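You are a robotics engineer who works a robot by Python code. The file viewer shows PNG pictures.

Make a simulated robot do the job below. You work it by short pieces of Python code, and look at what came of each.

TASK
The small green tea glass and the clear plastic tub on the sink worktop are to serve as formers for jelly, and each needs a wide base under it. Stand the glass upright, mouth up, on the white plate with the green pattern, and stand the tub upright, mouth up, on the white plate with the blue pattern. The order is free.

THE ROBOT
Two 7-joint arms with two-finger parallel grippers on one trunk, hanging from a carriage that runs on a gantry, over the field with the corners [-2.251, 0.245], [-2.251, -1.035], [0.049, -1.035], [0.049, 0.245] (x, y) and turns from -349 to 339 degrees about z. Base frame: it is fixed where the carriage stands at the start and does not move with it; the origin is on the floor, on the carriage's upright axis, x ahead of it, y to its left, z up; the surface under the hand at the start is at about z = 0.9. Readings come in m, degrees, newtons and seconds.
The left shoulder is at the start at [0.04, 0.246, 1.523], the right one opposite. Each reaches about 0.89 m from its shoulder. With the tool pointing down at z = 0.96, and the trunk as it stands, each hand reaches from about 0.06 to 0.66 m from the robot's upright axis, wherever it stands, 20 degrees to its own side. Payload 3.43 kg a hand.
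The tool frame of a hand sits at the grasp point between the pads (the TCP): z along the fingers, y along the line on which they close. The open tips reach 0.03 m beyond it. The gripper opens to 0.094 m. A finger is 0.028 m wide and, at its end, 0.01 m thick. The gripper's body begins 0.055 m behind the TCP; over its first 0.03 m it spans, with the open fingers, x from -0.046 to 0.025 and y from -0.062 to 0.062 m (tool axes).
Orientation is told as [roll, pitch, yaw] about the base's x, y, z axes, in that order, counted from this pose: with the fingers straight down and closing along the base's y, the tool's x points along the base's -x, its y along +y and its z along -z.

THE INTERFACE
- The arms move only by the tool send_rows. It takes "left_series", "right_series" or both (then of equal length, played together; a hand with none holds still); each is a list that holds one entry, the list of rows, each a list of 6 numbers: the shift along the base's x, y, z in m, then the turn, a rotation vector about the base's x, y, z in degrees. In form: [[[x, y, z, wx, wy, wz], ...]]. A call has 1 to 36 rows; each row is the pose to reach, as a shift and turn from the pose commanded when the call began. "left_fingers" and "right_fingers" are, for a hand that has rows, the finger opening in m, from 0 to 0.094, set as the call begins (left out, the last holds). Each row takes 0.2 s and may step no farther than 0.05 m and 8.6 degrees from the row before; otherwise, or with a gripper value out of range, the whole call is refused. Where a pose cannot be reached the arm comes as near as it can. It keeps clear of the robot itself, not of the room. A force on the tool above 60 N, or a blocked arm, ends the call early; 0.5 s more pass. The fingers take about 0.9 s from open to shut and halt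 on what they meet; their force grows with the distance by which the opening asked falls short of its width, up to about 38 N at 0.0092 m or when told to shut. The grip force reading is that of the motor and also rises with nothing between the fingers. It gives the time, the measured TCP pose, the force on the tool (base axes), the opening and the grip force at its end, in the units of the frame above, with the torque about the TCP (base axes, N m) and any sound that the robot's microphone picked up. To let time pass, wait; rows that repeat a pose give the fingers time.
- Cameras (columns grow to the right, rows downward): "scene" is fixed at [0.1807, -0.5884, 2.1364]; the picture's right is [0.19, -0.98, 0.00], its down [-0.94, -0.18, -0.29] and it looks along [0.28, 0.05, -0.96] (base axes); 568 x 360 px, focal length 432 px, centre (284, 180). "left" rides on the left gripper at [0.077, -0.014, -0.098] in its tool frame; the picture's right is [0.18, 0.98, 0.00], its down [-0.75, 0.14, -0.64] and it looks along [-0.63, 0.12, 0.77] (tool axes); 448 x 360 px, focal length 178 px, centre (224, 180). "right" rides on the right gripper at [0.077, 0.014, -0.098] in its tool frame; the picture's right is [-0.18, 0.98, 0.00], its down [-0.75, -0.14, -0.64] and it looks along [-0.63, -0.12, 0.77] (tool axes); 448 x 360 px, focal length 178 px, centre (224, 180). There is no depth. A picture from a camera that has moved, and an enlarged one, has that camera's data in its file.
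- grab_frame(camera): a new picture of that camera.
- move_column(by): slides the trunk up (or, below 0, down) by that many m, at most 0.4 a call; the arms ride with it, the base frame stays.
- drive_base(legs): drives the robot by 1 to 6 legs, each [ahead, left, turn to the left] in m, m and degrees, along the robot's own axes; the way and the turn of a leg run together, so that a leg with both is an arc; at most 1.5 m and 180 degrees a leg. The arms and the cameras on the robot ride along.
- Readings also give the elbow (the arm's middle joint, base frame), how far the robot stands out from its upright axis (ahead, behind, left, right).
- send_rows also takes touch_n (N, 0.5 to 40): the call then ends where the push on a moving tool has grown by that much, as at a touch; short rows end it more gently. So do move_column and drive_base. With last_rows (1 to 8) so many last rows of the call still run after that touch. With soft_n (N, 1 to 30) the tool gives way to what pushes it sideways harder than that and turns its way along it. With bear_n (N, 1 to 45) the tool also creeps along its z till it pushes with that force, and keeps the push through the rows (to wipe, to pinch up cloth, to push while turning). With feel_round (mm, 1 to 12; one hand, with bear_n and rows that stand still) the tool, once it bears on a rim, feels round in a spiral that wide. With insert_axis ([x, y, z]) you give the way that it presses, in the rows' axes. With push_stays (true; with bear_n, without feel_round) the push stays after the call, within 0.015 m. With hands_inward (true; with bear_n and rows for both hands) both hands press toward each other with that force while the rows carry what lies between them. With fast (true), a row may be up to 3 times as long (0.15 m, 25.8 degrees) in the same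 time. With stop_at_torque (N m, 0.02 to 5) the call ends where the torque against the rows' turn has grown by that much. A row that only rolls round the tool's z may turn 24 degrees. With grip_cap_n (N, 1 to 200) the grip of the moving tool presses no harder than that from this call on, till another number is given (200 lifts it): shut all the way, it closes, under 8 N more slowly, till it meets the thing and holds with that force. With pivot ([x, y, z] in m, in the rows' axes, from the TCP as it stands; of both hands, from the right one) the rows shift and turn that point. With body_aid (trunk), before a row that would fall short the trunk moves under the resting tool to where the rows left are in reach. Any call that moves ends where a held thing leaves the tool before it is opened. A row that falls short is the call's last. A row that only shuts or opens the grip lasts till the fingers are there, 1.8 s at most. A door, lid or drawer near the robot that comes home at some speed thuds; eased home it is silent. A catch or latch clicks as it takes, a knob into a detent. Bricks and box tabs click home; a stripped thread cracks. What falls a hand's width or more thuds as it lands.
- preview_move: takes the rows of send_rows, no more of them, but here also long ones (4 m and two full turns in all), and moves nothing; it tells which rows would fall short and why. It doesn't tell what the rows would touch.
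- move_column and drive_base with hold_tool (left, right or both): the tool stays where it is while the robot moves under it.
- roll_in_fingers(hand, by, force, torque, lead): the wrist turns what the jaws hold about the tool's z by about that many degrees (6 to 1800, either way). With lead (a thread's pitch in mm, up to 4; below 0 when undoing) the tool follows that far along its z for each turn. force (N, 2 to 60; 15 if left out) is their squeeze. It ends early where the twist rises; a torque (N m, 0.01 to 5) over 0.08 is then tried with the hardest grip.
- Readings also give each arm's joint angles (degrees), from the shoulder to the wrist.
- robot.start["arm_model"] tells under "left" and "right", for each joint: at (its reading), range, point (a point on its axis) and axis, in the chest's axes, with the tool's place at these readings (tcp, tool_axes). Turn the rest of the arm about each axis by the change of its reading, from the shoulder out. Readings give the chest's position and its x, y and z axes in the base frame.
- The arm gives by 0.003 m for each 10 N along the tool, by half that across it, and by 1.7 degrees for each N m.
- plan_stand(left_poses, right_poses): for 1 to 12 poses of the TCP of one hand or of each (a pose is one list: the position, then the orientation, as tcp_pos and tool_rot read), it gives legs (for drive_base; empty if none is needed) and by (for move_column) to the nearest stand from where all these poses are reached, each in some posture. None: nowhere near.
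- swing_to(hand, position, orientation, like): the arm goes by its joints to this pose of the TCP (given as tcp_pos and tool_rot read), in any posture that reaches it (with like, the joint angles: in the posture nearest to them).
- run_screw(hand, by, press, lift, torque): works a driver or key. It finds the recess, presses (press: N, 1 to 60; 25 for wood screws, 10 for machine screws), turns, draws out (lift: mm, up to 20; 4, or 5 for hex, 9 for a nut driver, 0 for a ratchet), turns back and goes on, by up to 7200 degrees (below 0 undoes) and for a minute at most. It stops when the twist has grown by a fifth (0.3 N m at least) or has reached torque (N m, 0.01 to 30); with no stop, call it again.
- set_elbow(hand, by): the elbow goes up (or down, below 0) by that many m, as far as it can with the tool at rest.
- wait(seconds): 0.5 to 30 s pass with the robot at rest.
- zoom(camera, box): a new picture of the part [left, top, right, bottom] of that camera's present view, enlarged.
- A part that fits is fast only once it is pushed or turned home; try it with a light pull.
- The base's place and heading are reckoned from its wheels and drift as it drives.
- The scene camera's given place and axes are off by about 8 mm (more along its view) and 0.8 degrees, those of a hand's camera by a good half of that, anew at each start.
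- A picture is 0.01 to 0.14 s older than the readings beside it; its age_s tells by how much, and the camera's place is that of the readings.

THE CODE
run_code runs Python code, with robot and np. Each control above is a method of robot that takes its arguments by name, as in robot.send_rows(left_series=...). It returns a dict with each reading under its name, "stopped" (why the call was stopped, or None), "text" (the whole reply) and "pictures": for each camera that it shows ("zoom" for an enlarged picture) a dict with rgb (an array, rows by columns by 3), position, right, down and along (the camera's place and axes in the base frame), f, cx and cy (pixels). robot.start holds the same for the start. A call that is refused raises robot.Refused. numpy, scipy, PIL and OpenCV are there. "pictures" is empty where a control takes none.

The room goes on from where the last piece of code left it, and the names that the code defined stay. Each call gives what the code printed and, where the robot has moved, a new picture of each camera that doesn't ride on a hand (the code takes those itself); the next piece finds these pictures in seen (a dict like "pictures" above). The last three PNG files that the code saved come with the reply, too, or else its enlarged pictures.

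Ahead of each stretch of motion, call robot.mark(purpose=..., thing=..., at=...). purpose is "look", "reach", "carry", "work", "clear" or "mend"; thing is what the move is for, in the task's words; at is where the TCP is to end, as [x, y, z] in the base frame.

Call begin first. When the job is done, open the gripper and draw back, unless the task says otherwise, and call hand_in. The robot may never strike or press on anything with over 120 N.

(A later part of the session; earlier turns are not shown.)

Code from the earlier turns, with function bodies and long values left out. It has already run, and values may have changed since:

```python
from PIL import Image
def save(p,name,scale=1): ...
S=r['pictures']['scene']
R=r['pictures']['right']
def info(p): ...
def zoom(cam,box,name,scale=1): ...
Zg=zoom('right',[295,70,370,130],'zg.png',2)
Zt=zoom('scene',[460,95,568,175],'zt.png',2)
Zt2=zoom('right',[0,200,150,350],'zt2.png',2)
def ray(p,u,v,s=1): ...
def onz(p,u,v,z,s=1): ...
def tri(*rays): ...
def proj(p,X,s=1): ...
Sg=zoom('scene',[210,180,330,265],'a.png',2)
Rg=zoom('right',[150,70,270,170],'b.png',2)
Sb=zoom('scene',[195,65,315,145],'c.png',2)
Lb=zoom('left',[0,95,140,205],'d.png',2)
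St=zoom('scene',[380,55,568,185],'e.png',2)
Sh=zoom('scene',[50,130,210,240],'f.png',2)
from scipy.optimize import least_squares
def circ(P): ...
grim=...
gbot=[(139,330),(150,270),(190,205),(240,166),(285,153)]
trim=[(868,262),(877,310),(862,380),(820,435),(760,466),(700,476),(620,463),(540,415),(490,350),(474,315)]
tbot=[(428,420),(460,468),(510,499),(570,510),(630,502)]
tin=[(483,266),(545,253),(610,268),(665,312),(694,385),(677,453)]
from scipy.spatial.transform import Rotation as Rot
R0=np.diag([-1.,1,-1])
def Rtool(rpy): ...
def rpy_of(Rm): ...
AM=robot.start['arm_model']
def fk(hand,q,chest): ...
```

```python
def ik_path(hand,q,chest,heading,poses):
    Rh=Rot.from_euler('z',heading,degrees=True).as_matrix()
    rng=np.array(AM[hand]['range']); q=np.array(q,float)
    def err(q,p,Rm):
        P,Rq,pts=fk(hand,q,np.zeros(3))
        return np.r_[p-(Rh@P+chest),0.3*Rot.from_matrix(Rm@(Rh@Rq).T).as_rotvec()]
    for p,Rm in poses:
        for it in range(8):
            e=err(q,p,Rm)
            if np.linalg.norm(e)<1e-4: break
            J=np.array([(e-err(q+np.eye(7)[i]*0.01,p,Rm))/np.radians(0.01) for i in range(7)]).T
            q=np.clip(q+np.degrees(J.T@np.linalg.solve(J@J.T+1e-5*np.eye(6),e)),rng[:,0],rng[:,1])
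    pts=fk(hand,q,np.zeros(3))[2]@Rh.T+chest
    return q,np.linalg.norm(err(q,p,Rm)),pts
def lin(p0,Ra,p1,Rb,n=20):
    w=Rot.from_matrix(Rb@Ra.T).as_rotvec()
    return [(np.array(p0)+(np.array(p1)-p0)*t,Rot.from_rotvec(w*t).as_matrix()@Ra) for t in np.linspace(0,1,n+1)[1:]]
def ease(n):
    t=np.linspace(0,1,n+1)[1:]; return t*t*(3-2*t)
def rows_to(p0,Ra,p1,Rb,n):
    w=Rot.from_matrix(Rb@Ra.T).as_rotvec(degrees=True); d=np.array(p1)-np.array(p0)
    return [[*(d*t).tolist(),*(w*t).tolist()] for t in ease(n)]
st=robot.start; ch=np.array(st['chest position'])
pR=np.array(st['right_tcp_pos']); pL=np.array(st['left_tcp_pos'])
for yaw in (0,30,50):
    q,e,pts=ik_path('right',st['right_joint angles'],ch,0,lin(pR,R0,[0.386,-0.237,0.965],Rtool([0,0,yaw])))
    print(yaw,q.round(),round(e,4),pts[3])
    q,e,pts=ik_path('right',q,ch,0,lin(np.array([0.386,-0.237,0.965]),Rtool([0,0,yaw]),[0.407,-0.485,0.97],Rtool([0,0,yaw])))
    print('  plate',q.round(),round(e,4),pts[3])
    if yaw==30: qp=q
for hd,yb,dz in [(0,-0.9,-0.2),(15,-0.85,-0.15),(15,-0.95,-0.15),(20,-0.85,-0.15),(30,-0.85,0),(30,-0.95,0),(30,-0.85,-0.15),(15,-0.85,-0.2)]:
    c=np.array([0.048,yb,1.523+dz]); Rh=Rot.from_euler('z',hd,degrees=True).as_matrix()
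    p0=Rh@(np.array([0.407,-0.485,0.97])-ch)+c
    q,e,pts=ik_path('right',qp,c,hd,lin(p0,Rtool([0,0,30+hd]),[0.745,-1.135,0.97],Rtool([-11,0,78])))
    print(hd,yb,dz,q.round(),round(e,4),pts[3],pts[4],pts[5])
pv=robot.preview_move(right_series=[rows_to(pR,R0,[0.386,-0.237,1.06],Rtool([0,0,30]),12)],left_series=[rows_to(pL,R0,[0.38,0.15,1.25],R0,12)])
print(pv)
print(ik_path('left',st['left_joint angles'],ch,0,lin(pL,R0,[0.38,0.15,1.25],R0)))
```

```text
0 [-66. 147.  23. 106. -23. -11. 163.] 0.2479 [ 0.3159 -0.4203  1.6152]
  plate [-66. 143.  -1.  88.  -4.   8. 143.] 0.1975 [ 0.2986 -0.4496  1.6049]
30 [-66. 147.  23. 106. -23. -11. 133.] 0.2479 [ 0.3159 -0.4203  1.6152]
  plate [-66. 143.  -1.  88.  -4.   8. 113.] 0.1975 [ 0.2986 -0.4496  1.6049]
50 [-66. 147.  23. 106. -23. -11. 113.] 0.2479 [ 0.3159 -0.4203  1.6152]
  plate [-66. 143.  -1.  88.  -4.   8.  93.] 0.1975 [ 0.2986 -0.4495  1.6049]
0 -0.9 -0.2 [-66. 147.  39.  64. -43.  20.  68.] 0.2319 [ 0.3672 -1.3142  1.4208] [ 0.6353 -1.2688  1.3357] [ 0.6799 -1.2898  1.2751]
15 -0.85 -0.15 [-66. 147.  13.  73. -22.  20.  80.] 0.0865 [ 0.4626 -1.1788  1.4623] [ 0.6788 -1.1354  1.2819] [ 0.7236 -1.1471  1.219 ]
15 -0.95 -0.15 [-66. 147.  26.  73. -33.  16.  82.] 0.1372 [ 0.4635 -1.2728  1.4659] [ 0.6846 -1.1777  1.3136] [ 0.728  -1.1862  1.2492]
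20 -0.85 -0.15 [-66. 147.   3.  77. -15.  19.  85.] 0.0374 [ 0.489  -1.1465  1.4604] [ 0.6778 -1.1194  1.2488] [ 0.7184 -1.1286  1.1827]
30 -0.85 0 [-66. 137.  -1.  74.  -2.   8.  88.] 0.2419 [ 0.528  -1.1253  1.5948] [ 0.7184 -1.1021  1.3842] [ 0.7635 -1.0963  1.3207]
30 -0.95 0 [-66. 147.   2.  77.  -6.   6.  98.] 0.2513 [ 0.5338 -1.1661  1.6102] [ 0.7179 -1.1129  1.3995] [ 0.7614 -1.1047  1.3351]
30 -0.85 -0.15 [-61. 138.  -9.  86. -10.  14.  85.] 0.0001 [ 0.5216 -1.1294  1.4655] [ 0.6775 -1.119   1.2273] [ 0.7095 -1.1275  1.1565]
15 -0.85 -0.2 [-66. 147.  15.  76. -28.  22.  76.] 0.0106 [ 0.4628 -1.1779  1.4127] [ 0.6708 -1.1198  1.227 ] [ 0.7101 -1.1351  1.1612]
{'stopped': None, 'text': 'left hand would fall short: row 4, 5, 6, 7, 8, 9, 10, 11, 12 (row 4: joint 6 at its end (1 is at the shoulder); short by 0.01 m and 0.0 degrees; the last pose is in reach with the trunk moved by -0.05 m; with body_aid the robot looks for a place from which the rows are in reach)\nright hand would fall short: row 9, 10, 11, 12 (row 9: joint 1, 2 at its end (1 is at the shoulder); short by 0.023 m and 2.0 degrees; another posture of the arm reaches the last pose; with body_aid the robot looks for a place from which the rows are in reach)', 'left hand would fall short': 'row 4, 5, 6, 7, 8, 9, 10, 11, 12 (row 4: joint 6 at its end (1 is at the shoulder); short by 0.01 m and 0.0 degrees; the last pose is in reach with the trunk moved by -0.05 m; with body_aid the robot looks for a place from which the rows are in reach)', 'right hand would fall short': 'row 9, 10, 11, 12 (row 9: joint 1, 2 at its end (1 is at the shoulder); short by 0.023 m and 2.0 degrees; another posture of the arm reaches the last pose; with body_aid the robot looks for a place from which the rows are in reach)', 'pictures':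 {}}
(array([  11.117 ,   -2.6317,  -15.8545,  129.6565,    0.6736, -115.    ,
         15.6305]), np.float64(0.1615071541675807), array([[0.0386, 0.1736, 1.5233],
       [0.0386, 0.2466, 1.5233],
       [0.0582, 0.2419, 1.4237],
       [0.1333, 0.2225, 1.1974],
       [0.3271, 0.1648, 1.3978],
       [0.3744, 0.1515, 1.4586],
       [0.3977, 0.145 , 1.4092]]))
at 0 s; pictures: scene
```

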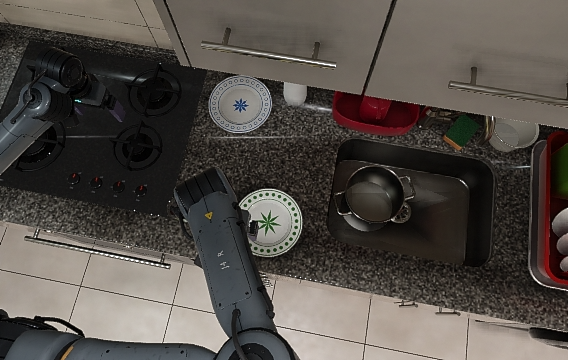

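```python
def fkw(hand,q,chest,hd):
    Rh=Rot.from_euler('z',hd,degrees=True).as_matrix()
    P,Rq,pts=fk(hand,q,np.zeros(3)); return Rh@P+chest,Rh@Rq,pts@Rh.T+chest
def ik_near(hand,q0,chest,hd,p,Rm,w=1e-4):
    rng=np.array(AM[hand]['range']); q0=np.clip(np.array(q0,float),rng[:,0]+.1,rng[:,1]-.1)
    def f(q):
        P,Rq,_=fkw(hand,q,chest,hd)
        return np.r_[(p-P)*10,3*Rot.from_matrix(Rm@Rq.T).as_rotvec(),w*(q-q0)]
    s=least_squares(f,q0,bounds=(rng[:,0],rng[:,1]),max_nfev=40)
    return s.x,np.linalg.norm(s.fun[:6])/10,fkw(hand,s.x,chest,hd)[2]
def family(hand,chest,hd,p,Rm,seed=[10,40,0,80,-40,-50,50]):
    q=np.array(seed,float)
    for j2 in (10,30,50,65,80):
        q=np.array(seed,float); q[1]=j2
        w=np.ones(7)*1e-4; w[1]=3e-3
        qq,e,pts=ik_near(hand,q,chest,hd,np.array(p),Rm,w)
        print('   ',qq.round(),round(e,3),pts[3].round(2))
for dz in (0,-0.15):
    print('glass',dz); family('right',ch+[0,0,dz],0,[0.386,-0.237,0.965],Rtool([0,0,30]))
    print('pre',dz); family('right',ch+[0,0,dz],0,[0.386,-0.237,1.06],Rtool([0,0,30]))
    print('plate',dz); family('right',ch+[0,0,dz],0,[0.407,-0.485,0.97],Rtool([0,0,30]))
for hd,yb,dz in [(0,-0.9,-0.2),(20,-0.9,-0.15),(30,-0.9,0),(30,-0.9,-0.1)]:
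    print('tub',hd,yb,dz); family('right',np.array([0.048,yb,1.523+dz]),hd,[0.745,-1.135,0.97],Rtool([-11,0,78]))
```

```text
glass 0
    [  3.   1.  11.  87. -84. -89.  43.] 0.001 [ 0.09 -0.26  1.19]
    [  3.   2.   9.  87. -84. -88.  45.] 0.002 [ 0.09 -0.26  1.19]
    [ 47.  44. -84.  92. -64. -30. 100.] 0.0 [ 0.24 -0.46  1.34]
    [ 49.  44. -86.  92. -63. -30. 100.] 0.0 [ 0.24 -0.46  1.35]
    [ 49.  44. -87.  92. -63. -29. 100.] 0.001 [ 0.24 -0.46  1.35]
pre 0
    [  -5.   10.  -14.  111.   30. -107.  -44.] 0.0 [ 0.04 -0.29  1.19]
    [   7.   25.  -37.  106.   75. -115.  -66.] 0.0 [ 0.1  -0.37  1.21]
    [ 55.  48. -80. 106. -79. -27. 113.] 0.0 [ 0.24 -0.48  1.38]
    [ 60.  49. -88. 106. -75. -24. 114.] 0.0 [ 0.25 -0.48  1.4 ]
    [ 60.  49. -88. 107. -75. -24. 114.] 0.001 [ 0.25 -0.48  1.4 ]
plate 0
    [  9.  10.  39.  75. -56. -87. -14.] 0.0 [ 0.12 -0.33  1.2 ]
    [ 10.  30.  14.  67. -81. -64.  28.] 0.0 [ 0.12 -0.42  1.24]
    [ 16.  50. -23.  70. -72. -35.  49.] 0.0 [ 0.13 -0.5   1.31]
    [ 47.  62. -81.  75. -56. -11.  68.] 0.0 [ 0.18 -0.53  1.4 ]
    [ 51.  62. -88.  76. -54.  -9.  70.] 0.0 [ 0.18 -0.53  1.41]
glass -0.15
    [  -3.    8.  -10.  119.   18. -115.  -36.] 0.0 [ 0.05 -0.29  1.04]
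    [  -3.   11.  -13.  118.   25. -115.  -39.] 0.002 [ 0.05 -0.31  1.04]
    [ 63.  50. -82. 113. -84. -21. 120.] 0.0 [ 0.25 -0.49  1.27]
    [ 68.  50. -88. 113. -81. -19. 121.] 0.0 [ 0.26 -0.49  1.28]
    [ 68.  51. -89. 113. -80. -19. 121.] 0.001 [ 0.26 -0.49  1.28]
pre -0.15
    [  -5.    1.   -2.  129.    1. -115.  -29.] 0.061 [ 0.04 -0.25  1.03]
    [  -5.    2.   -3.  129.    2. -115.  -29.] 0.061 [ 0.04 -0.25  1.03]
    [ 88.  52. -96. 122. -84.  -6. 130.] 0.0 [ 0.27 -0.49  1.36]
    [ 88.  52. -96. 122. -84.  -6. 130.] 0.0 [ 0.27 -0.49  1.36]
    [ 87.  52. -96. 123. -84.  -6. 130.] 0.001 [ 0.27 -0.5   1.36]
plate -0.15
    [ 34.  69. -42.  92. -84. -17.  74.] 0.001 [ 0.13 -0.56  1.27]
    [ 34.  70. -42.  92. -84. -17.  74.] 0.001 [ 0.13 -0.56  1.27]
    [ 34.  70. -42.  92. -84. -17.  74.] 0.0 [ 0.13 -0.56  1.27]
    [ 34.  70. -42.  92. -84. -17.  74.] 0.0 [ 0.13 -0.56  1.27]
    [ 64.  75. -83.  95. -73.  -8.  79.] 0.0 [ 0.15 -0.56  1.32]
tub 0 -0.9 -0.2
    [ 62.  10. -19.  34. -69. -70.  -6.] 0.0 [ 0.4  -1.19  1.19]
    [ 77.  13. -69.  28. -75. -26.  19.] 0.001 [ 0.42 -1.19  1.26]
    [ 84.  14. -98.  35. -70.  -2.  34.] 0.002 [ 0.42 -1.2   1.28]
    [ 83.  14. -97.  35. -70.  -3.  34.] 0.002 [ 0.42 -1.2   1.28]
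    [ 83.  15. -96.  35. -71.  -4.  33.] 0.003 [ 0.42 -1.2   1.28]
tub 20 -0.9 -0.15
    [ 28.  11.  25.  75. -41. -95. -45.] 0.0 [ 0.37 -1.13  1.1 ]
    [ 45.  42. -28.  60. -84. -47.  26.] 0.001 [ 0.44 -1.25  1.21]
    [ 58.  49. -59.  64. -76. -27.  36.] 0.0 [ 0.45 -1.27  1.26]
    [ 73.  52. -87.  67. -68. -13.  45.] 0.0 [ 0.46 -1.27  1.31]
    [ 73.  52. -88.  68. -68. -13.  45.] 0.001 [ 0.46 -1.27  1.31]
tub 30 -0.9 0
    [ 17.  11.  31.  65.   6. -74. -86.] 0.0 [ 0.35 -1.1   1.22]
    [ 16.  30.  13.  57. -48. -62. -22.] 0.0 [ 0.39 -1.19  1.25]
    [ 30.  50. -38.  54. -56. -31.  18.] 0.0 [ 0.45 -1.24  1.33]
    [ 53.  56. -86.  58. -48. -10.  41.] 0.0 [ 0.49 -1.23  1.39]
    [ 54.  56. -88.  58. -47. -10.  42.] 0.001 [ 0.49 -1.23  1.4 ]
tub 30 -0.9 -0.1
    [ 16.  13.  34.  81. -16. -91. -68.] 0.0 [ 0.35 -1.11  1.12]
    [ 21.  30.  23.  66. -81. -75.   2.] 0.0 [ 0.41 -1.19  1.17]
    [ 24.  50. -12.  68. -78. -45.  24.] 0.0 [ 0.44 -1.25  1.23]
    [ 47.  64. -62.  72. -65. -20.  41.] 0.0 [ 0.47 -1.28  1.32]
    [ 63.  66. -87.  74. -59. -13.  48.] 0.0 [ 0.48 -1.28  1.35]
at 0 s; pictures: none, as the robot has not moved
```

```python
pre=np.array([0.386,-0.237,1.06]); Rg0=Rtool([0,0,40])
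for seed in ([55,48,-80,106,-79,-27,103],[60,49,-88,106,-75,-24,104]):
    q1,e,pts=ik_near('right',seed,ch,0,pre,Rg0); print(q1,e)
    qa=np.array(st['right_joint angles'])
    for t in np.linspace(0,1,11):
        P,Rq,pts=fk('right',qa+(q1-qa)*t,ch); print(round(t,1),P,rpy_of(Rq).round(),pts[3],pts[4])
```

```text
[ 54.4575  48.2026 -80.2743 105.7867 -78.7925 -26.8575 102.8631] 1.8159190273409482e-08
0.0 [ 0.3202 -0.4328  1.2241] [0. 0. 0.] [ 0.0953 -0.5733  1.5962] [ 0.3193 -0.4315  1.4922]
0.1 [ 0.3151 -0.4426  1.2035] [ 2. -0. -2.] [ 0.0784 -0.5809  1.5664] [ 0.3138 -0.4515  1.4715]
0.2 [ 0.3116 -0.4414  1.1793] [ 3. -0. -3.] [ 0.0695 -0.5845  1.5336] [ 0.3116 -0.4623  1.4464]
0.3 [ 0.3111 -0.4298  1.1535] [ 5. -0. -3.] [ 0.0689 -0.5839  1.4997] [ 0.3141 -0.4632  1.4191]
0.4 [ 0.3141 -0.4092  1.1285] [ 7.  0. -0.] [ 0.0767 -0.5792  1.4669] [ 0.3215 -0.4543  1.3919]
0.5 [ 0.3205 -0.3819  1.1062] [9. 0. 3.] [ 0.0923 -0.5705  1.4371] [ 0.3335 -0.4362  1.3671]
0.6 [ 0.3295 -0.3504  1.0878] [9. 0. 9.] [ 0.1148 -0.5582  1.4121] [ 0.349  -0.4099  1.3465]
0.7 [ 0.3407 -0.3176  1.074 ] [ 9.  0. 15.] [ 0.143  -0.5424  1.3932] [ 0.3664 -0.3769  1.3314]
0.8 [ 0.3536 -0.2862  1.0649] [ 7. -0. 23.] [ 0.1751 -0.5235  1.3817] [ 0.384  -0.3393  1.3221]
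0.9 [ 0.3685 -0.2587  1.0603] [ 4. -0. 31.] [ 0.2094 -0.5018  1.3782] [ 0.4003 -0.299   1.3185]
1.0 [ 0.386 -0.237  1.06 ] [-0.  0. 40.] [ 0.2441 -0.4778  1.3829] [ 0.4141 -0.2582  1.3197]
[ 60.1125  48.5146 -87.9774 106.401  -75.0192 -24.4243 104.2746] 2.505700918072099e-08
0.0 [ 0.3202 -0.4328  1.2241] [0. 0. 0.] [ 0.0953 -0.5733  1.5962] [ 0.3193 -0.4315  1.4922]
0.1 [ 0.3144 -0.4415  1.2028] [ 2. -0. -3.] [ 0.0779 -0.581   1.5666] [ 0.313  -0.4519  1.4707]
0.2 [ 0.3107 -0.4383  1.1779] [ 4. -0. -4.] [ 0.0691 -0.5845  1.5338] [ 0.3105 -0.4623  1.4448]
0.3 [ 0.3104 -0.4243  1.1516] [ 7. -0. -3.] [ 0.0692 -0.5839  1.5   ] [ 0.3129 -0.4622  1.4167]
0.4 [ 0.3138 -0.4012  1.1265] [ 9.  0. -1.] [ 0.0782 -0.5791  1.4676] [ 0.3206 -0.4518  1.3891]
0.5 [ 0.3205 -0.3718  1.1045] [10.  0.  3.] [ 0.0955 -0.5704  1.4388] [ 0.333  -0.432   1.3643]
0.6 [ 0.3297 -0.339   1.0867] [11.  0.  9.] [ 0.1199 -0.5581  1.4154] [ 0.3488 -0.4042  1.3443]
0.7 [ 0.3406 -0.3061  1.0735] [10. -0. 15.] [ 0.1498 -0.5424  1.3991] [ 0.3661 -0.3703  1.3302]
0.8 [ 0.3532 -0.2764  1.0647] [ 9. -1. 23.] [ 0.1835 -0.5237  1.3908] [ 0.3833 -0.3326  1.322 ]
0.9 [ 0.368  -0.2527  1.0602] [ 5. -1. 31.] [ 0.2189 -0.5024  1.3913] [ 0.3989 -0.2936  1.3194]
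1.0 [ 0.386 -0.237  1.06 ] [ 0. -0. 40.] [ 0.254  -0.4789  1.4007] [ 0.4122 -0.2558  1.3212]
at 0 s; pictures: none, as the robot has not moved
```

```python
robot.mark(purpose='reach',thing='small green tea glass',at=[0.386,-0.237,0.967])
r=robot.swing_to(hand='right',position=pre.tolist(),orientation=[0,0,40],like=[54.5,48.2,-80.3,105.8,-78.8,-26.9,102.9])
print(r['text'])
R2=robot.grab_frame(camera='right')['pictures']['right']; save(R2,'r.png',2)
c=proj(R2,[0.386,-0.237,0.955])[0]; print(c)
Zg2=zoom('right',[int(c[0]-62),int(c[1]-45),int(c[0]+62),int(c[1]+55)],'a.png',2)
```

```text
clock: 3.2
left_tcp_pos: [0.5653, -0.0308, 1.1648]
left_tool_rot: [0.0, 0.0, -0.1]
left_contact_force: [-0.1, -0.3, -0.3]
left_ft_torque: [-0.03, 0.01, 0.03]
left_gripper_width: 0.0938
left_grip_force: 0.0
left_joint angles: [37.5, -15.8, -29.2, 66.4, 21.3, -107.3, 11.8]
left_elbow: [0.2597, 0.1358, 1.2808]
right_tcp_pos: [0.3851, -0.2362, 1.0594]
right_tool_rot: [0.1, -0.1, 40.1]
right_contact_force: [0.1, -0.4, -0.2]
right_ft_torque: [-0.01, 0.01, 0.0]
right_gripper_width: 0.094
right_grip_force: 0.0
right_joint angles: [55.3, 48.5, -81.4, 106.3, -78.2, -26.3, 103.2]
right_elbow: [0.246, -0.4802, 1.3866]
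trunk travel left (down, up): [-0.676, 0.105]
robot x, y, heading: [-0.0014, -0.0004, -0.1]
stands out: [0.611, 0.094, 0.317, 0.553]
chest position: [-0.0015, 0.0004, 1.5228]
chest axes: [[1.0, 0.0, 0.0], [0.0, 1.0, 0.0], [0.0, 0.0, 1.0]]
[222.8011 118.875 ]
at 3 s; pictures: scene, r.png, a.png
```

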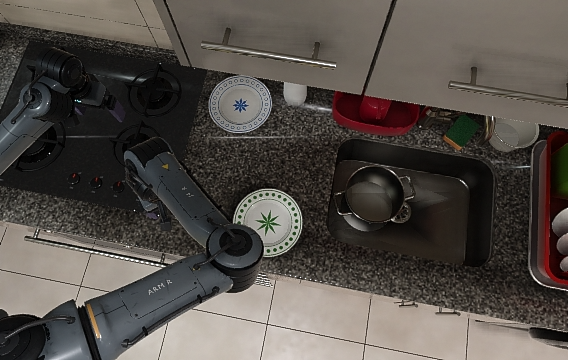

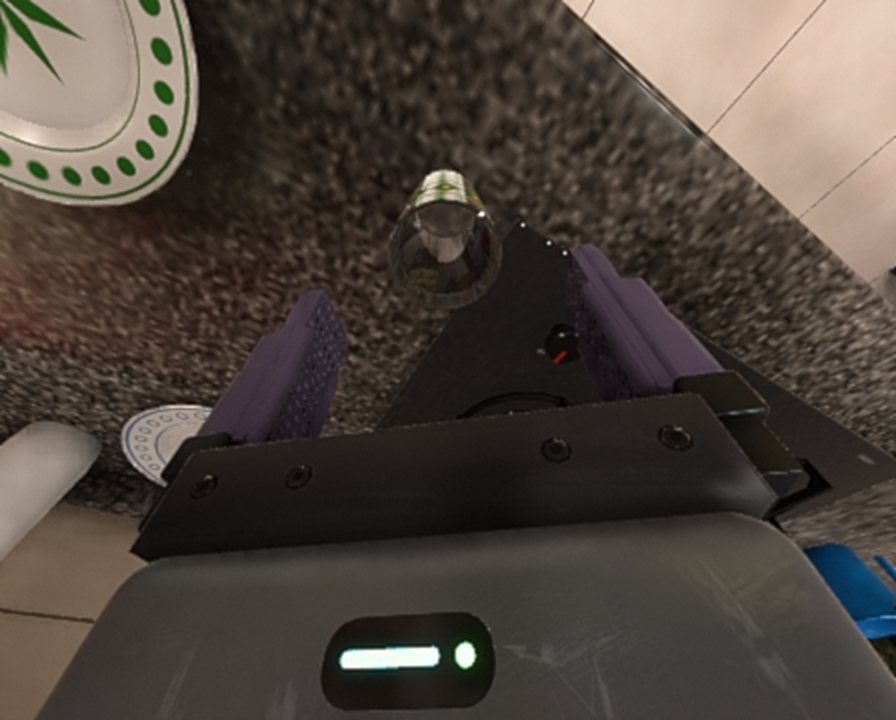

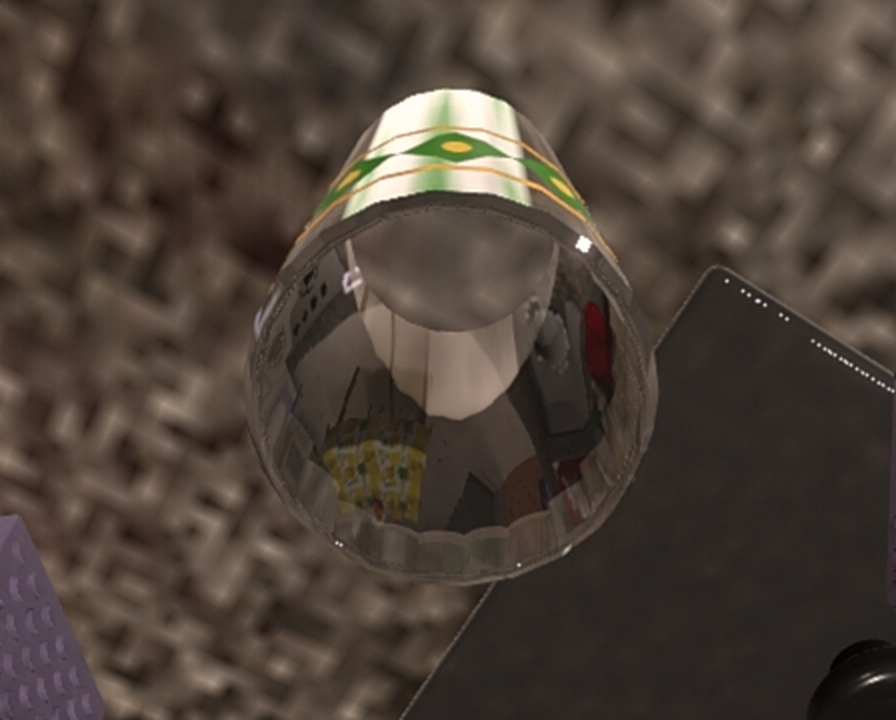

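```python
grim2=[(245,390),(258,315),(300,250),(370,205),(445,191),(520,203),(590,240),(640,310),(658,385),(645,460),(600,530),(540,568),(460,584),(380,572),(310,528),(262,460)]
for z in (0.975,0.98,0.985,0.99,0.995,1.0): print('grim',z,circ([onz(Zg,*p,z,2) for p in grim]),circ([onz(Zg2,*p,z,2) for p in grim2]))
print('hob corner',tri(ray(Zg,573,122,2),ray(Zg2,716,266,2)))
p=np.array(r['right_tcp_pos'])
print(robot.preview_move(right_series=[[[0,0,-0.05,0,0,0],[0,0,-0.093,0,0,0],[0,0,-0.04,0,0,0],[0.01,-0.12,-0.04,0,0,0],[0.021,-0.248,-0.04,0,0,0],[0.021,-0.248,-0.09,0,0,0]]])['text'])
```

```text
grim 0.975 (array([ 0.3914, -0.2298]), 0.0297, 0.00032) (array([ 0.3897, -0.2351]), 0.031, 0.00022)
grim 0.98 (array([ 0.3893, -0.2326]), 0.0293, 0.00031) (array([ 0.3877, -0.2362]), 0.0302, 0.00022)
grim 0.985 (array([ 0.3871, -0.2353]), 0.0289, 0.00031) (array([ 0.3858, -0.2372]), 0.0293, 0.00021)
grim 0.99 (array([ 0.385, -0.238]), 0.0284, 0.0003) (array([ 0.3838, -0.2383]), 0.0285, 0.00021)
grim 0.995 (array([ 0.3829, -0.2407]), 0.028, 0.0003) (array([ 0.3818, -0.2394]), 0.0276, 0.0002)
grim 1.0 (array([ 0.3808, -0.2435]), 0.0276, 0.00029) (array([ 0.3798, -0.2405]), 0.0268, 0.00019)
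hob corner (array([ 0.3672, -0.1895,  0.9045]), [0.00018406005017351378, 0.0001840600501734636])
every row is in reach
at 3 s; pictures: scene
```

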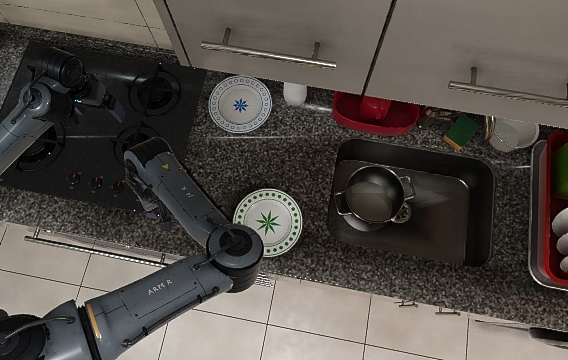

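```python
def show(r,h='right'):
    print('t',r['clock'],'stopped',r['stopped'],'pos',r[h+'_tcp_pos'],'rot',r[h+'_tool_rot'],'F',r[h+'_contact_force'],'T',r[h+'_ft_torque'],'w',r[h+'_gripper_width'],'g',r[h+'_grip_force'],'q',r[h+'_joint angles'],'elbow',r[h+'_elbow'],'chest',r['chest position'])
    for k in r:
        if k not in robot.start: print('   ',k,r[k])
def cur(r,h='right'): return np.array(r[h+'_tcp_pos']),Rtool(r[h+'_tool_rot'])
p,Rc=cur(r)
g=[0.3845,-0.238,0.972]
robot.mark(purpose='reach',thing='small green tea glass',at=g)
r=robot.send_rows(right_series=[rows_to(p,Rc,g,Rc,6)]); show(r)
if r['stopped'] is None:
    r=robot.send_rows(right_series=[[[0]*6]],right_fingers=0.0,grip_cap_n=14); show(r)
R3=robot.grab_frame(camera='right')['pictures']['right']; save(R3,'r.png',2)
```

```text
t 4.9 stopped None pos [0.3849, -0.2396, 0.9728] rot [0.2, -0.1, 40.0] F [0.1, -0.3, 0.1] T [0.02, -0.01, 0.0] w 0.094 g 0.2 q [51.1, 44.8, -88.9, 94.3, -63.4, -28.2, 92.3] elbow [0.2448, -0.4643, 1.3556] chest [-0.0, -0.0008, 1.5214]
    right joints allow a turn about the tool's z of [90.0, -290.0]
t 10.4 stopped None pos [0.3849, -0.2395, 0.9725] rot [-0.1, 0.1, 40.0] F [-0.4, -0.6, 0.6] T [-0.01, 0.01, 0.02] w 0.016 g 0.5 q [51.2, 44.7, -88.9, 94.3, -63.6, -28.5, 92.5] elbow [0.2468, -0.4622, 1.3588] chest [-0.0, -0.0007, 1.5214]
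    left_mean force [0.06, 0.05, -0.09]
    right_mean force [0.03, -0.01, -0.05]
    right joints allow a turn about the tool's z of [90.0, -290.0]
at 10 s; pictures: scene, r.png
```

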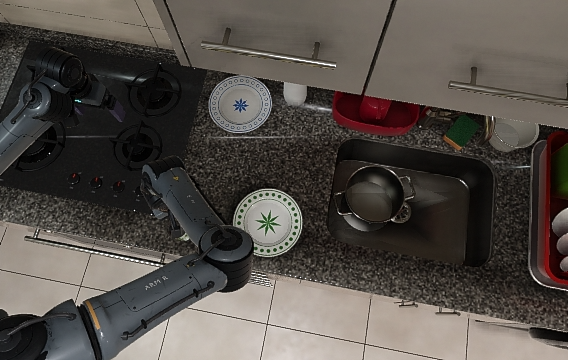

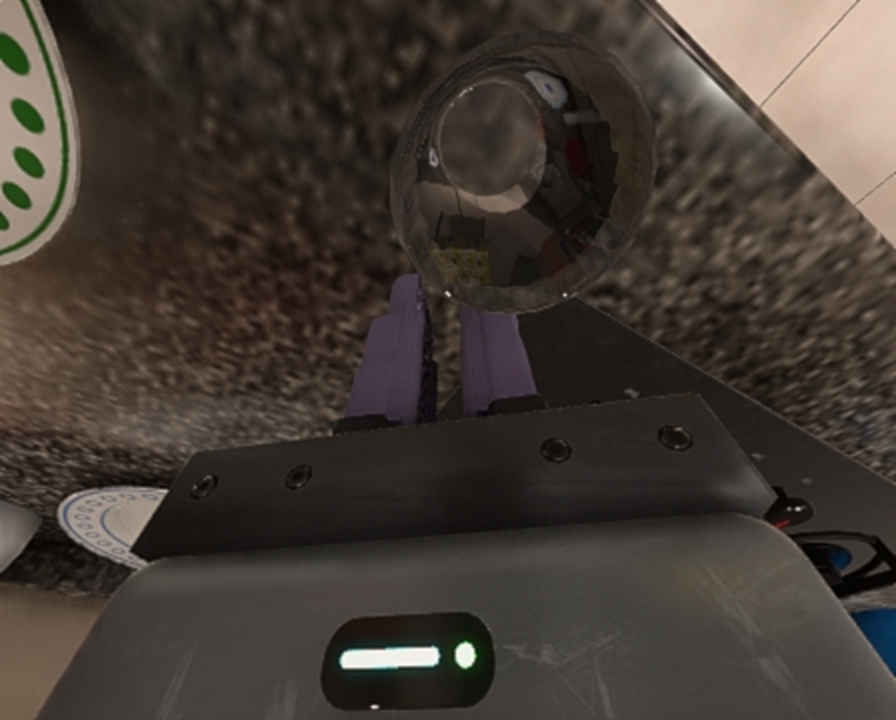

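```python
print(r['text'])
Z3=zoom('right',[150,5,350,215],'a.png',2)
S3=zoom('scene',[130,170,240,255],'b.png',2)
L3=robot.grab_frame(camera='left')['pictures']['left']; save(L3,'l.png',2)
print(info(R3),info(Z3))
```

```text
clock: 10.4
left_tcp_pos: [0.5654, -0.0306, 1.1649]
left_tool_rot: [0.0, 0.0, -0.1]
left_contact_force: [0.9, -0.7, 0.4]
left_mean force: [0.06, 0.05, -0.09]
left_ft_torque: [0.01, 0.01, 0.01]
left_gripper_width: 0.0938
left_grip_force: 0.1
left_joint angles: [37.5, -15.8, -29.1, 66.4, 21.3, -107.3, 11.8]
left_elbow: [0.2597, 0.1358, 1.2808]
right_tcp_pos: [0.3849, -0.2395, 0.9725]
right_tool_rot: [-0.1, 0.1, 40.0]
right_contact_force: [-0.4, -0.6, 0.6]
right_mean force: [0.03, -0.01, -0.05]
right_ft_torque: [-0.01, 0.01, 0.02]
right_gripper_width: 0.016
right_grip_force: 0.5
right_joint angles: [51.2, 44.7, -88.9, 94.3, -63.6, -28.5, 92.5]
right_elbow: [0.2468, -0.4622, 1.3588]
right joints allow a turn about the tool's z of: [90.0, -290.0]
trunk travel left (down, up): [-0.676, 0.105]
robot x, y, heading: [-0.0014, -0.0004, -0.1]
stands out: [0.611, 0.094, 0.317, 0.533]
chest position: [-0.0, -0.0007, 1.5214]
chest axes: [[1.0, 0.0, 0.0], [0.0, 1.0, 0.0], [0.0, 0.0, 1.0]]
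({'position': array([ 0.3167, -0.2774,  1.0722]), 'right': array([-0.4906,  0.8714, -0.0027]), 'down': array([0.6681, 0.3782, 0.6408]), 'along': array([ 0.5594,  0.3126, -0.7677]), 'f': 177.6, 'cx': 224.0, 'cy': 180.0, 'age_s': 0.018}, (360, 448, 3)) ({'position': array([ 0.3167, -0.2774,  1.0722]), 'right': array([-0.4906,  0.8714, -0.0027]), 'down': array([0.6681, 0.3782, 0.6408]), 'along': array([ 0.5594,  0.3126, -0.7677]), 'f': 304.5, 'cx': 179.4, 'cy': 300.0, 'age_s': 0.046}, (360, 448, 3))
at 11 s; pictures: a.png, b.png, l.png
```

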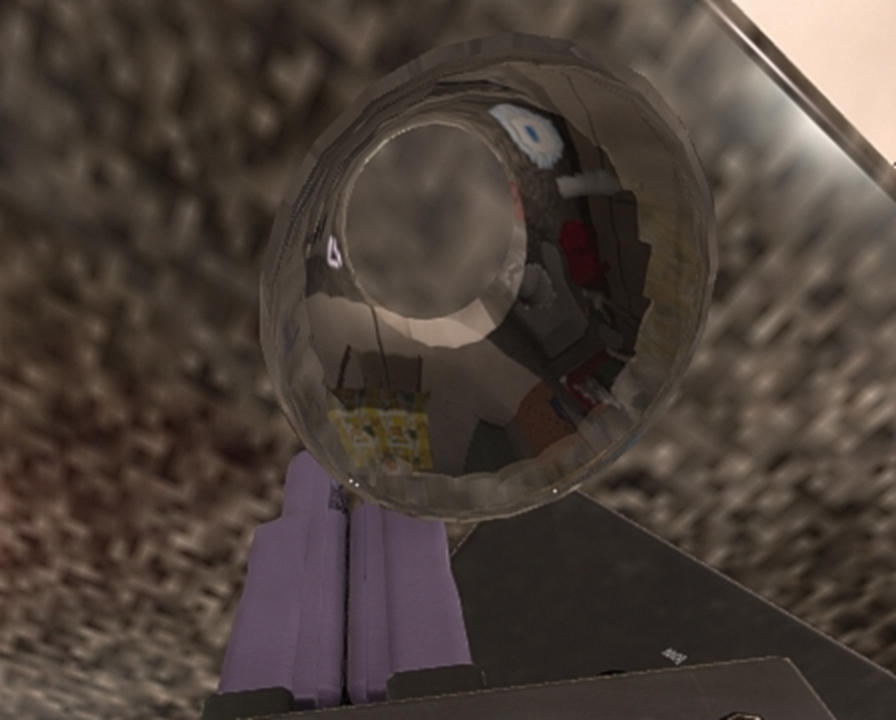

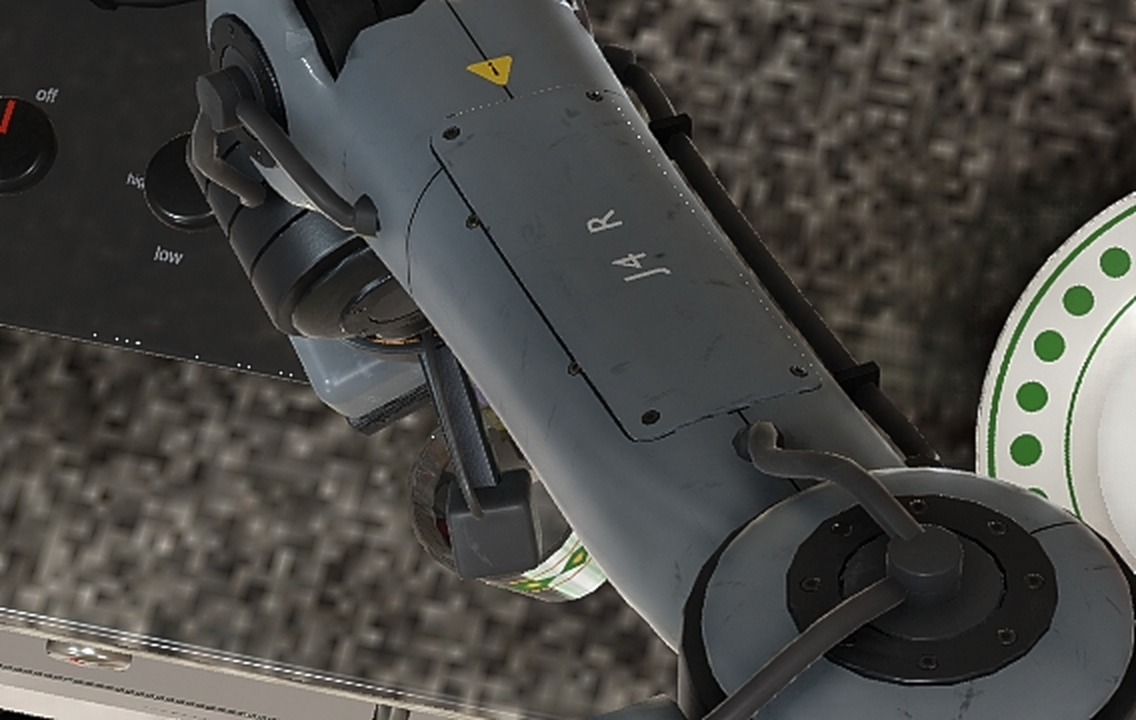

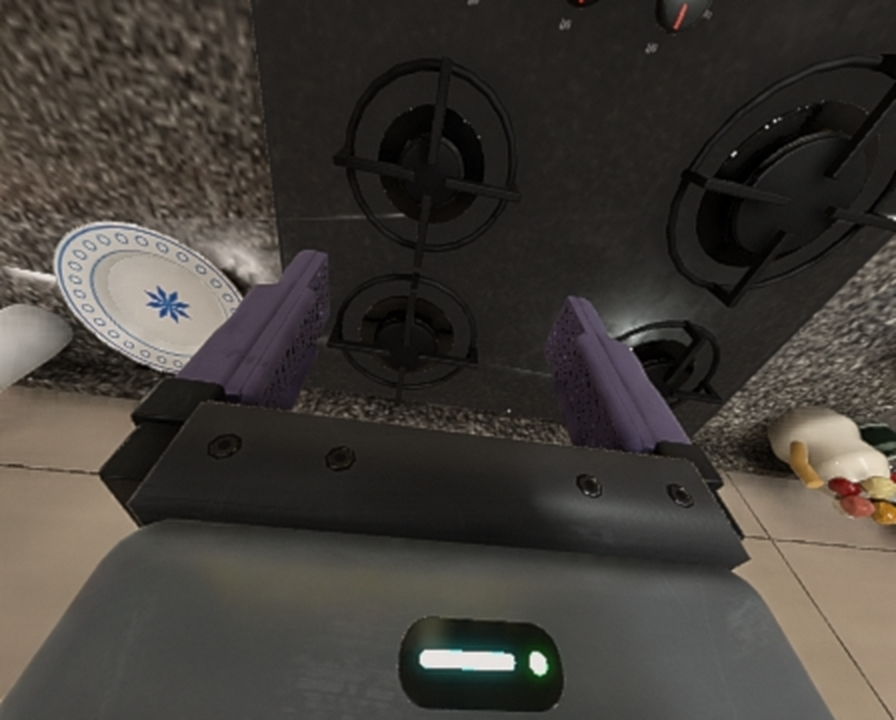

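```python
grim3=[(260,300),(275,220),(320,135),(390,72),(450,43),(510,32),(580,42),(650,82),(700,160),(718,250),(703,350),(650,435),(580,490),(470,521),(390,510),(320,465),(275,385)]
gin3=[(343,230),(360,165),(400,130),(440,124),(490,148),(514,210),(500,270),(465,308),(420,319),(370,295)]
for z in (0.985,0.99,0.995): print(z,circ([onz(Z3,*p,z,2) for p in grim3]))
for z in (0.9,0.91,0.92): print('in',z,circ([onz(Z3,*p,z,2) for p in gin3]))
# finger pads in tool frame (start picture)
p0,Rs=cur(st)
def tool_on_y(P,p0,Rs,u,v,y,s=2):
    o,d=ray(P,u,v,s); o=Rs.T@(o-p0); d=Rs.T@d
    return o+d*(y-o[1])/d[1]
for uv,y in [((324,290),-.047),((347,340),-.047),((318,432),-.047),((243,441),-.047),((570,249),.047),((567,298),.047),((604,402),.047),((638,396),.047)]:
    print(uv,tool_on_y(R,p0,Rs,*uv,y))
from PIL import ImageDraw
im=Image.fromarray(R2['rgb']).resize((448*4,360*4),Image.LANCZOS); dr=ImageDraw.Draw(im)
for y in (-.047,.047):
    pts=[p0+Rs@np.array([x,y,z]) for x,z in [(-.014,-.03),(-.014,.03),(.014,.03),(.014,-.03)]]
    uv=proj(R,np.array(pts),4); dr.line([tuple(a) for a in uv]+[tuple(uv[0])],fill='yellow')
im.crop((350,300,1500,1000)).save('a.png')
Lf=zoom('left',[80,110,200,215],'b.png',2)
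Rf=zoom('right',[165,120,285,220],'c.png',2)
```

```text
0.985 (array([ 0.3307, -0.2502]), 0.0303, 0.00027)
0.99 (array([ 0.3299, -0.2518]), 0.0286, 0.00026)
0.995 (array([ 0.3291, -0.2533]), 0.0268, 0.00024)
in 0.9 (array([ 0.3311, -0.2504]), 0.0207, 0.00023)
in 0.91 (array([ 0.3303, -0.2519]), 0.0195, 0.00021)
in 0.92 (array([ 0.3295, -0.2535]), 0.0183, 0.0002)
(324, 290) [ 0.0178 -0.047   0.0287]
(347, 340) [-0.0075 -0.047   0.0286]
(318, 432) [-0.0097 -0.047  -0.0208]
(243, 441) [ 0.0176 -0.047  -0.0449]
(570, 249) [0.0207 0.047  0.0211]
(567, 298) [-0.0001  0.047   0.0229]
(604, 402) [-0.0104  0.047  -0.0225]
(638, 396) [ 0.0107  0.047  -0.0402]
at 11 s; pictures: a.png, b.png, c.png
```

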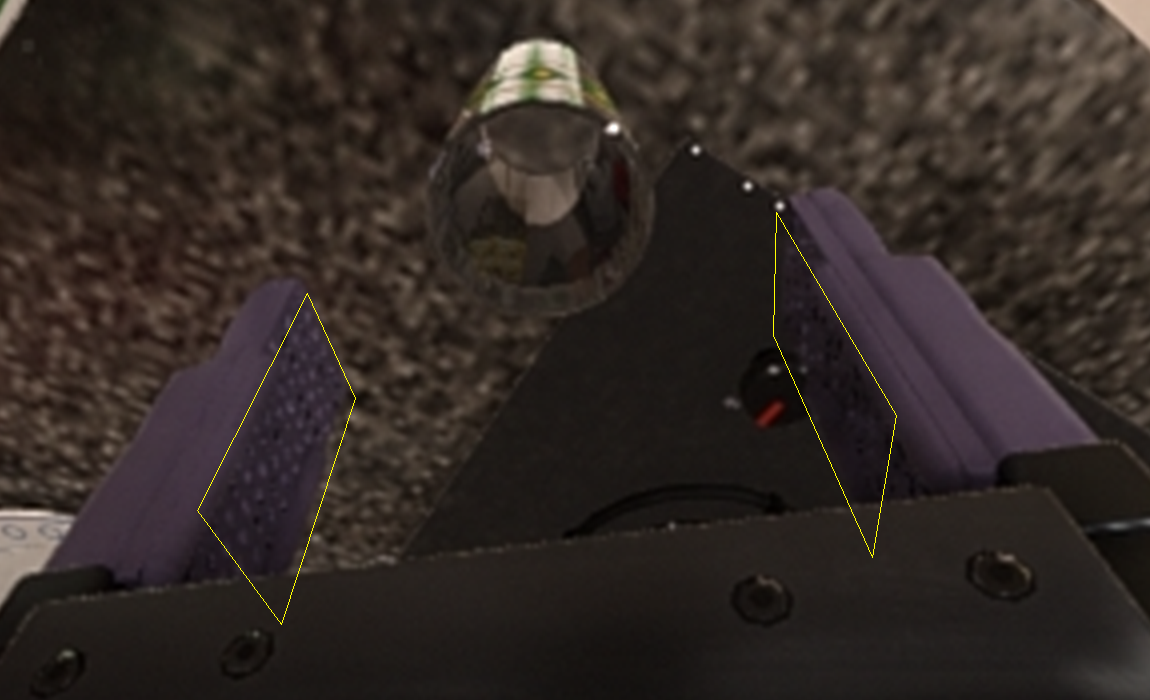

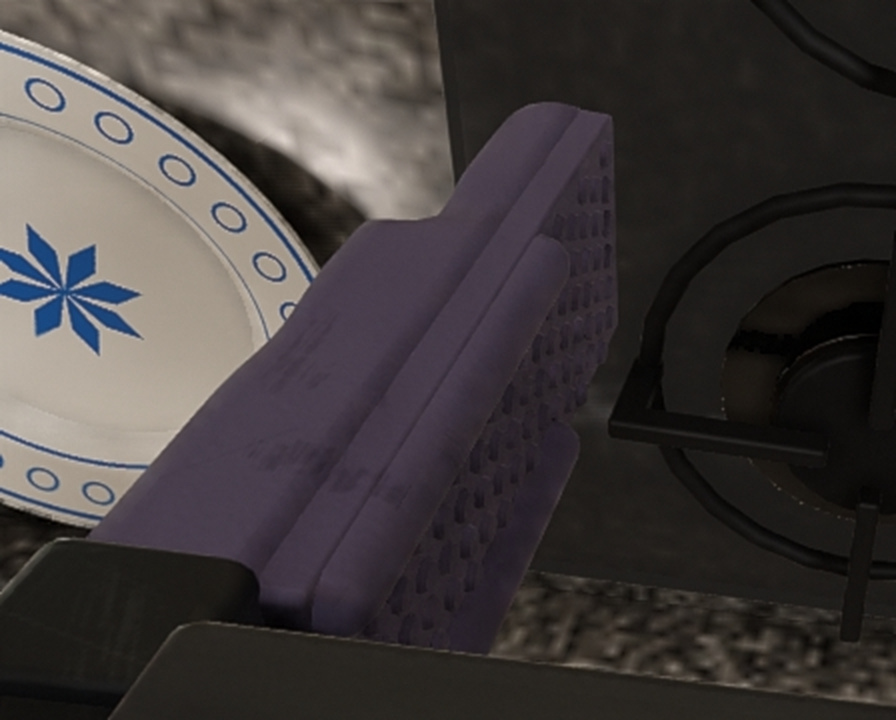

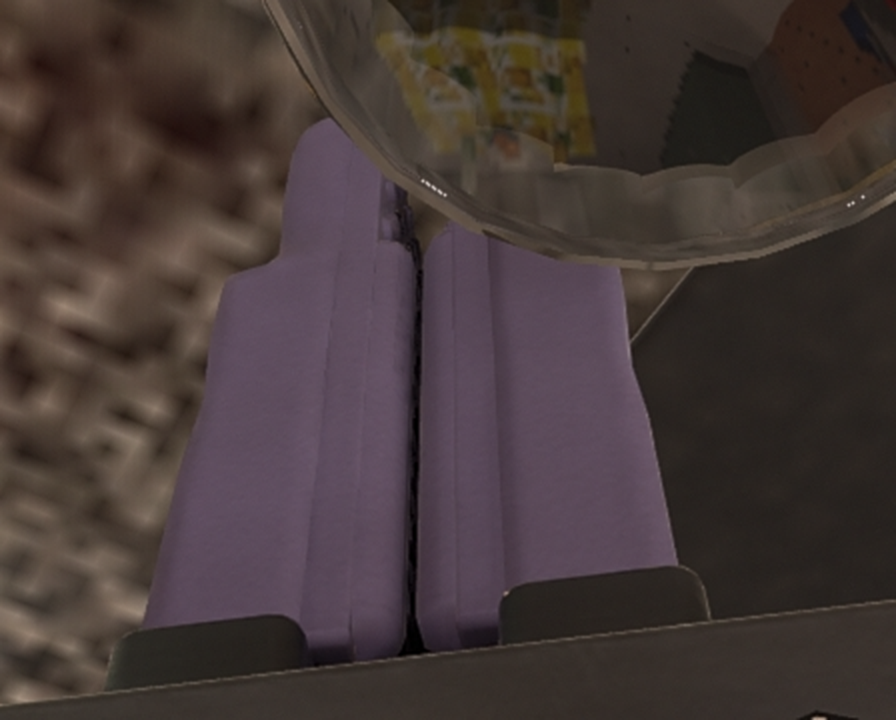

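```python
p,Rc=cur(r)
gl=np.array([0.3299,-0.2518,0.9725]); rel=Rc.T@(gl-p); print(rel)
tgt=p+Rc@np.array([rel[0]-0.004,rel[1]-0.003,0])
robot.mark(purpose='mend',thing='small green tea glass',at=tgt.round(4).tolist())
rows=[[*(Rc@np.array([-0.008*a,(rel[1]-0.003)*b,0])).tolist(),0,0,0] for a,b in zip([.5,1,1,1,1,1],ease(6))]
r=robot.send_rows(right_series=[rows],right_fingers=0.094); show(r)
R4=robot.grab_frame(camera='right')['pictures']['right']; save(R4,'r.png',2)
Z4=zoom('right',[100,10,370,230],'a.png',2)
```

```text
[0.05   0.0259 0.    ]
t 12.7 stopped None pos [0.3772, -0.2164, 0.9716] rot [-0.1, 0.1, 40.0] F [0.0, 0.0, -0.6] T [-0.01, 0.01, 0.02] w 0.0938 g 0.0 q [50.5, 42.0, -88.8, 95.0, -64.9, -30.5, 95.7] elbow [0.2478, -0.4493, 1.35] chest [-0.0, -0.0007, 1.5214]
    right joints allow a turn about the tool's z of [80.0, -290.0]
at 13 s; pictures: scene, r.png, a.png
```

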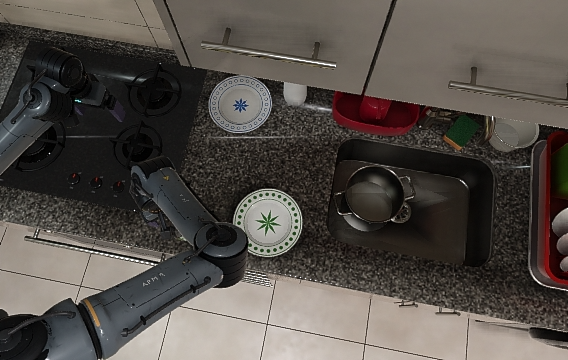

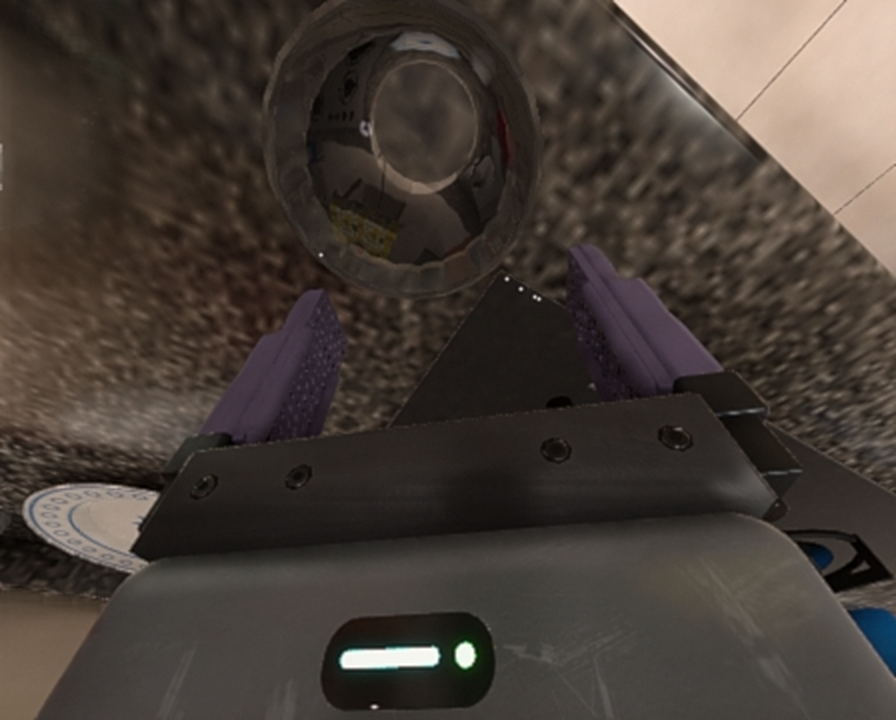

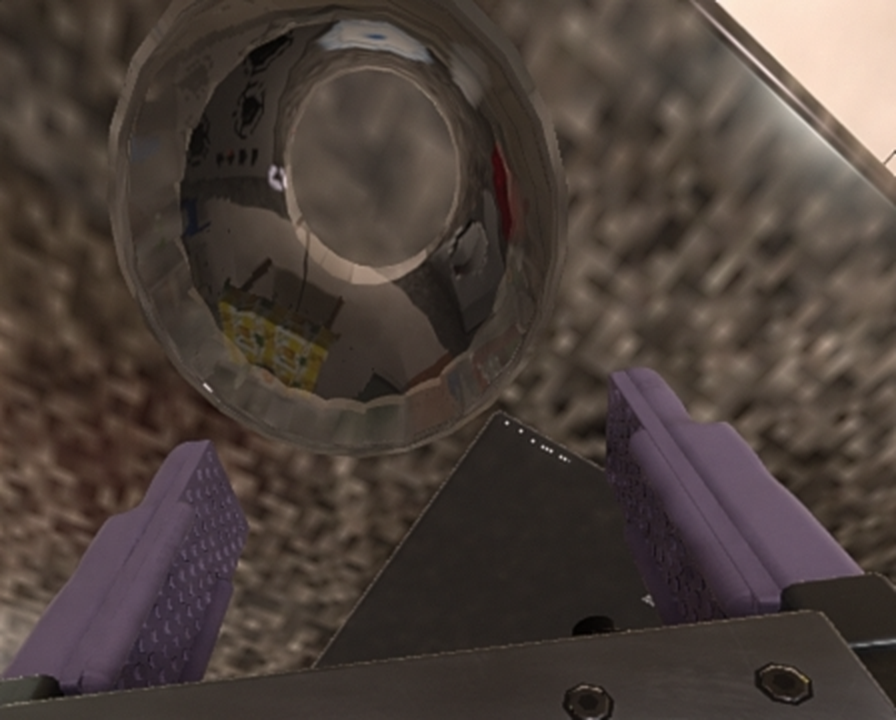

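```python
p,Rc=cur(r)
grim4=[(109,170),(122,85),(165,15),(500,22),(545,100),(567,200),(555,290),(510,375),(440,435),(360,455),(280,443),(205,395),(145,320),(118,250)]
for z in (0.985,0.99,0.995):
    c=circ([onz(Z4,*a,z,2) for a in grim4]); print(z,c,Rc.T@(np.r_[c[0],z]-p))
for uv in [(209,440),(249,522),(610,374),(607,465)]:
    o,d=ray(Z4,*uv,2); o=Rc.T@(o-p); d=Rc.T@d; print(uv,o+d*(0.03-o[2])/d[2])
print(tri(ray(Zg,573,122,2),ray(Zg2,716,266,2),ray(Z4,499,410,2)))
print(robot.preview_move(right_series=[[[-0.043,-0.034,0,0,0,0],[-0.043,-0.034,0.05,0,0,0],[0.03,-0.27,0.05,0,0,0],[0.03,-0.27,0.0,0,0,0]]])['text'])
```

```text
0.985 (array([ 0.3302, -0.2514]), 0.0291, 0.00026) [ 0.0585  0.0034 -0.0133]
0.99 (array([ 0.3289, -0.2514]), 0.0273, 0.00025) [ 0.0595  0.0042 -0.0183]
0.995 (array([ 0.3277, -0.2515]), 0.0256, 0.00023) [ 0.0606  0.0049 -0.0233]
(209, 440) [ 0.0166 -0.0452  0.03  ]
(249, 522) [-0.0088 -0.0445  0.03  ]
(610, 374) [0.0157 0.0503 0.03  ]
(607, 465) [-0.0083  0.0503  0.03  ]
(array([ 0.3673, -0.1887,  0.9015]), [0.001083091673136436, 0.00042273399188812405, 0.0014989247943998781])
every row is in reach
at 13 s; pictures: scene
```

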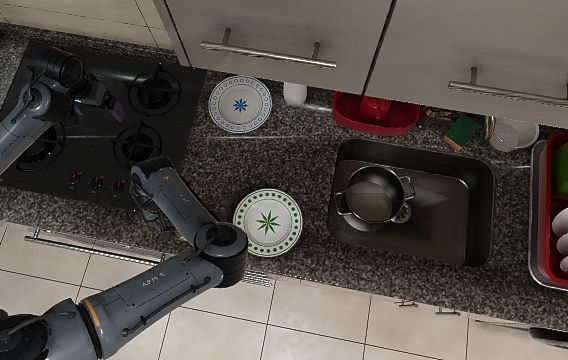

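```python
tgt=p+Rc@np.array([0.055,0.001,0.002])
robot.mark(purpose='mend',thing='small green tea glass',at=tgt.round(4).tolist())
r=robot.send_rows(right_series=[rows_to(p,Rc,tgt,Rc,5)],right_fingers=0.08); show(r)
Z5=zoom('right',[100,40,370,260],'a.png',2)
p,Rc=cur(r)
def overlay(P,curves,name,s=2):
    im=Image.fromarray(P['rgb']); im=im.resize((im.width*s,im.height*s),Image.LANCZOS); dr=ImageDraw.Draw(im)
    for c in curves:
        for u,v in proj(P,np.array(c),s): dr.ellipse([u-1.5,v-1.5,u+1.5,v+1.5],fill='yellow')
    im.save(name)
def ring(c,rad,n=36): return [np.array(c)+rad*np.array([np.cos(a),np.sin(a),0]) for a in np.linspace(0,2*np.pi,n,endpoint=False)]
overlay(Z5,[ring(p+Rc@np.array([0.0038,0.0027,-0.018]),0.0285)],'a.png')
```

```text
t 14.5 stopped None pos [0.3337, -0.25, 0.9699] rot [-0.2, 0.0, 40.0] F [0.4, 0.2, -0.6] T [-0.03, -0.01, -0.01] w 0.0789 g 0.1 q [47.1, 50.1, -89.6, 102.7, -61.1, -32.8, 94.0] elbow [0.2188, -0.4861, 1.358] chest [-0.0, -0.0007, 1.5214]
    right joints allow a turn about the tool's z of [80.0, -280.0]
at 15 s; pictures: scene, a.png
```

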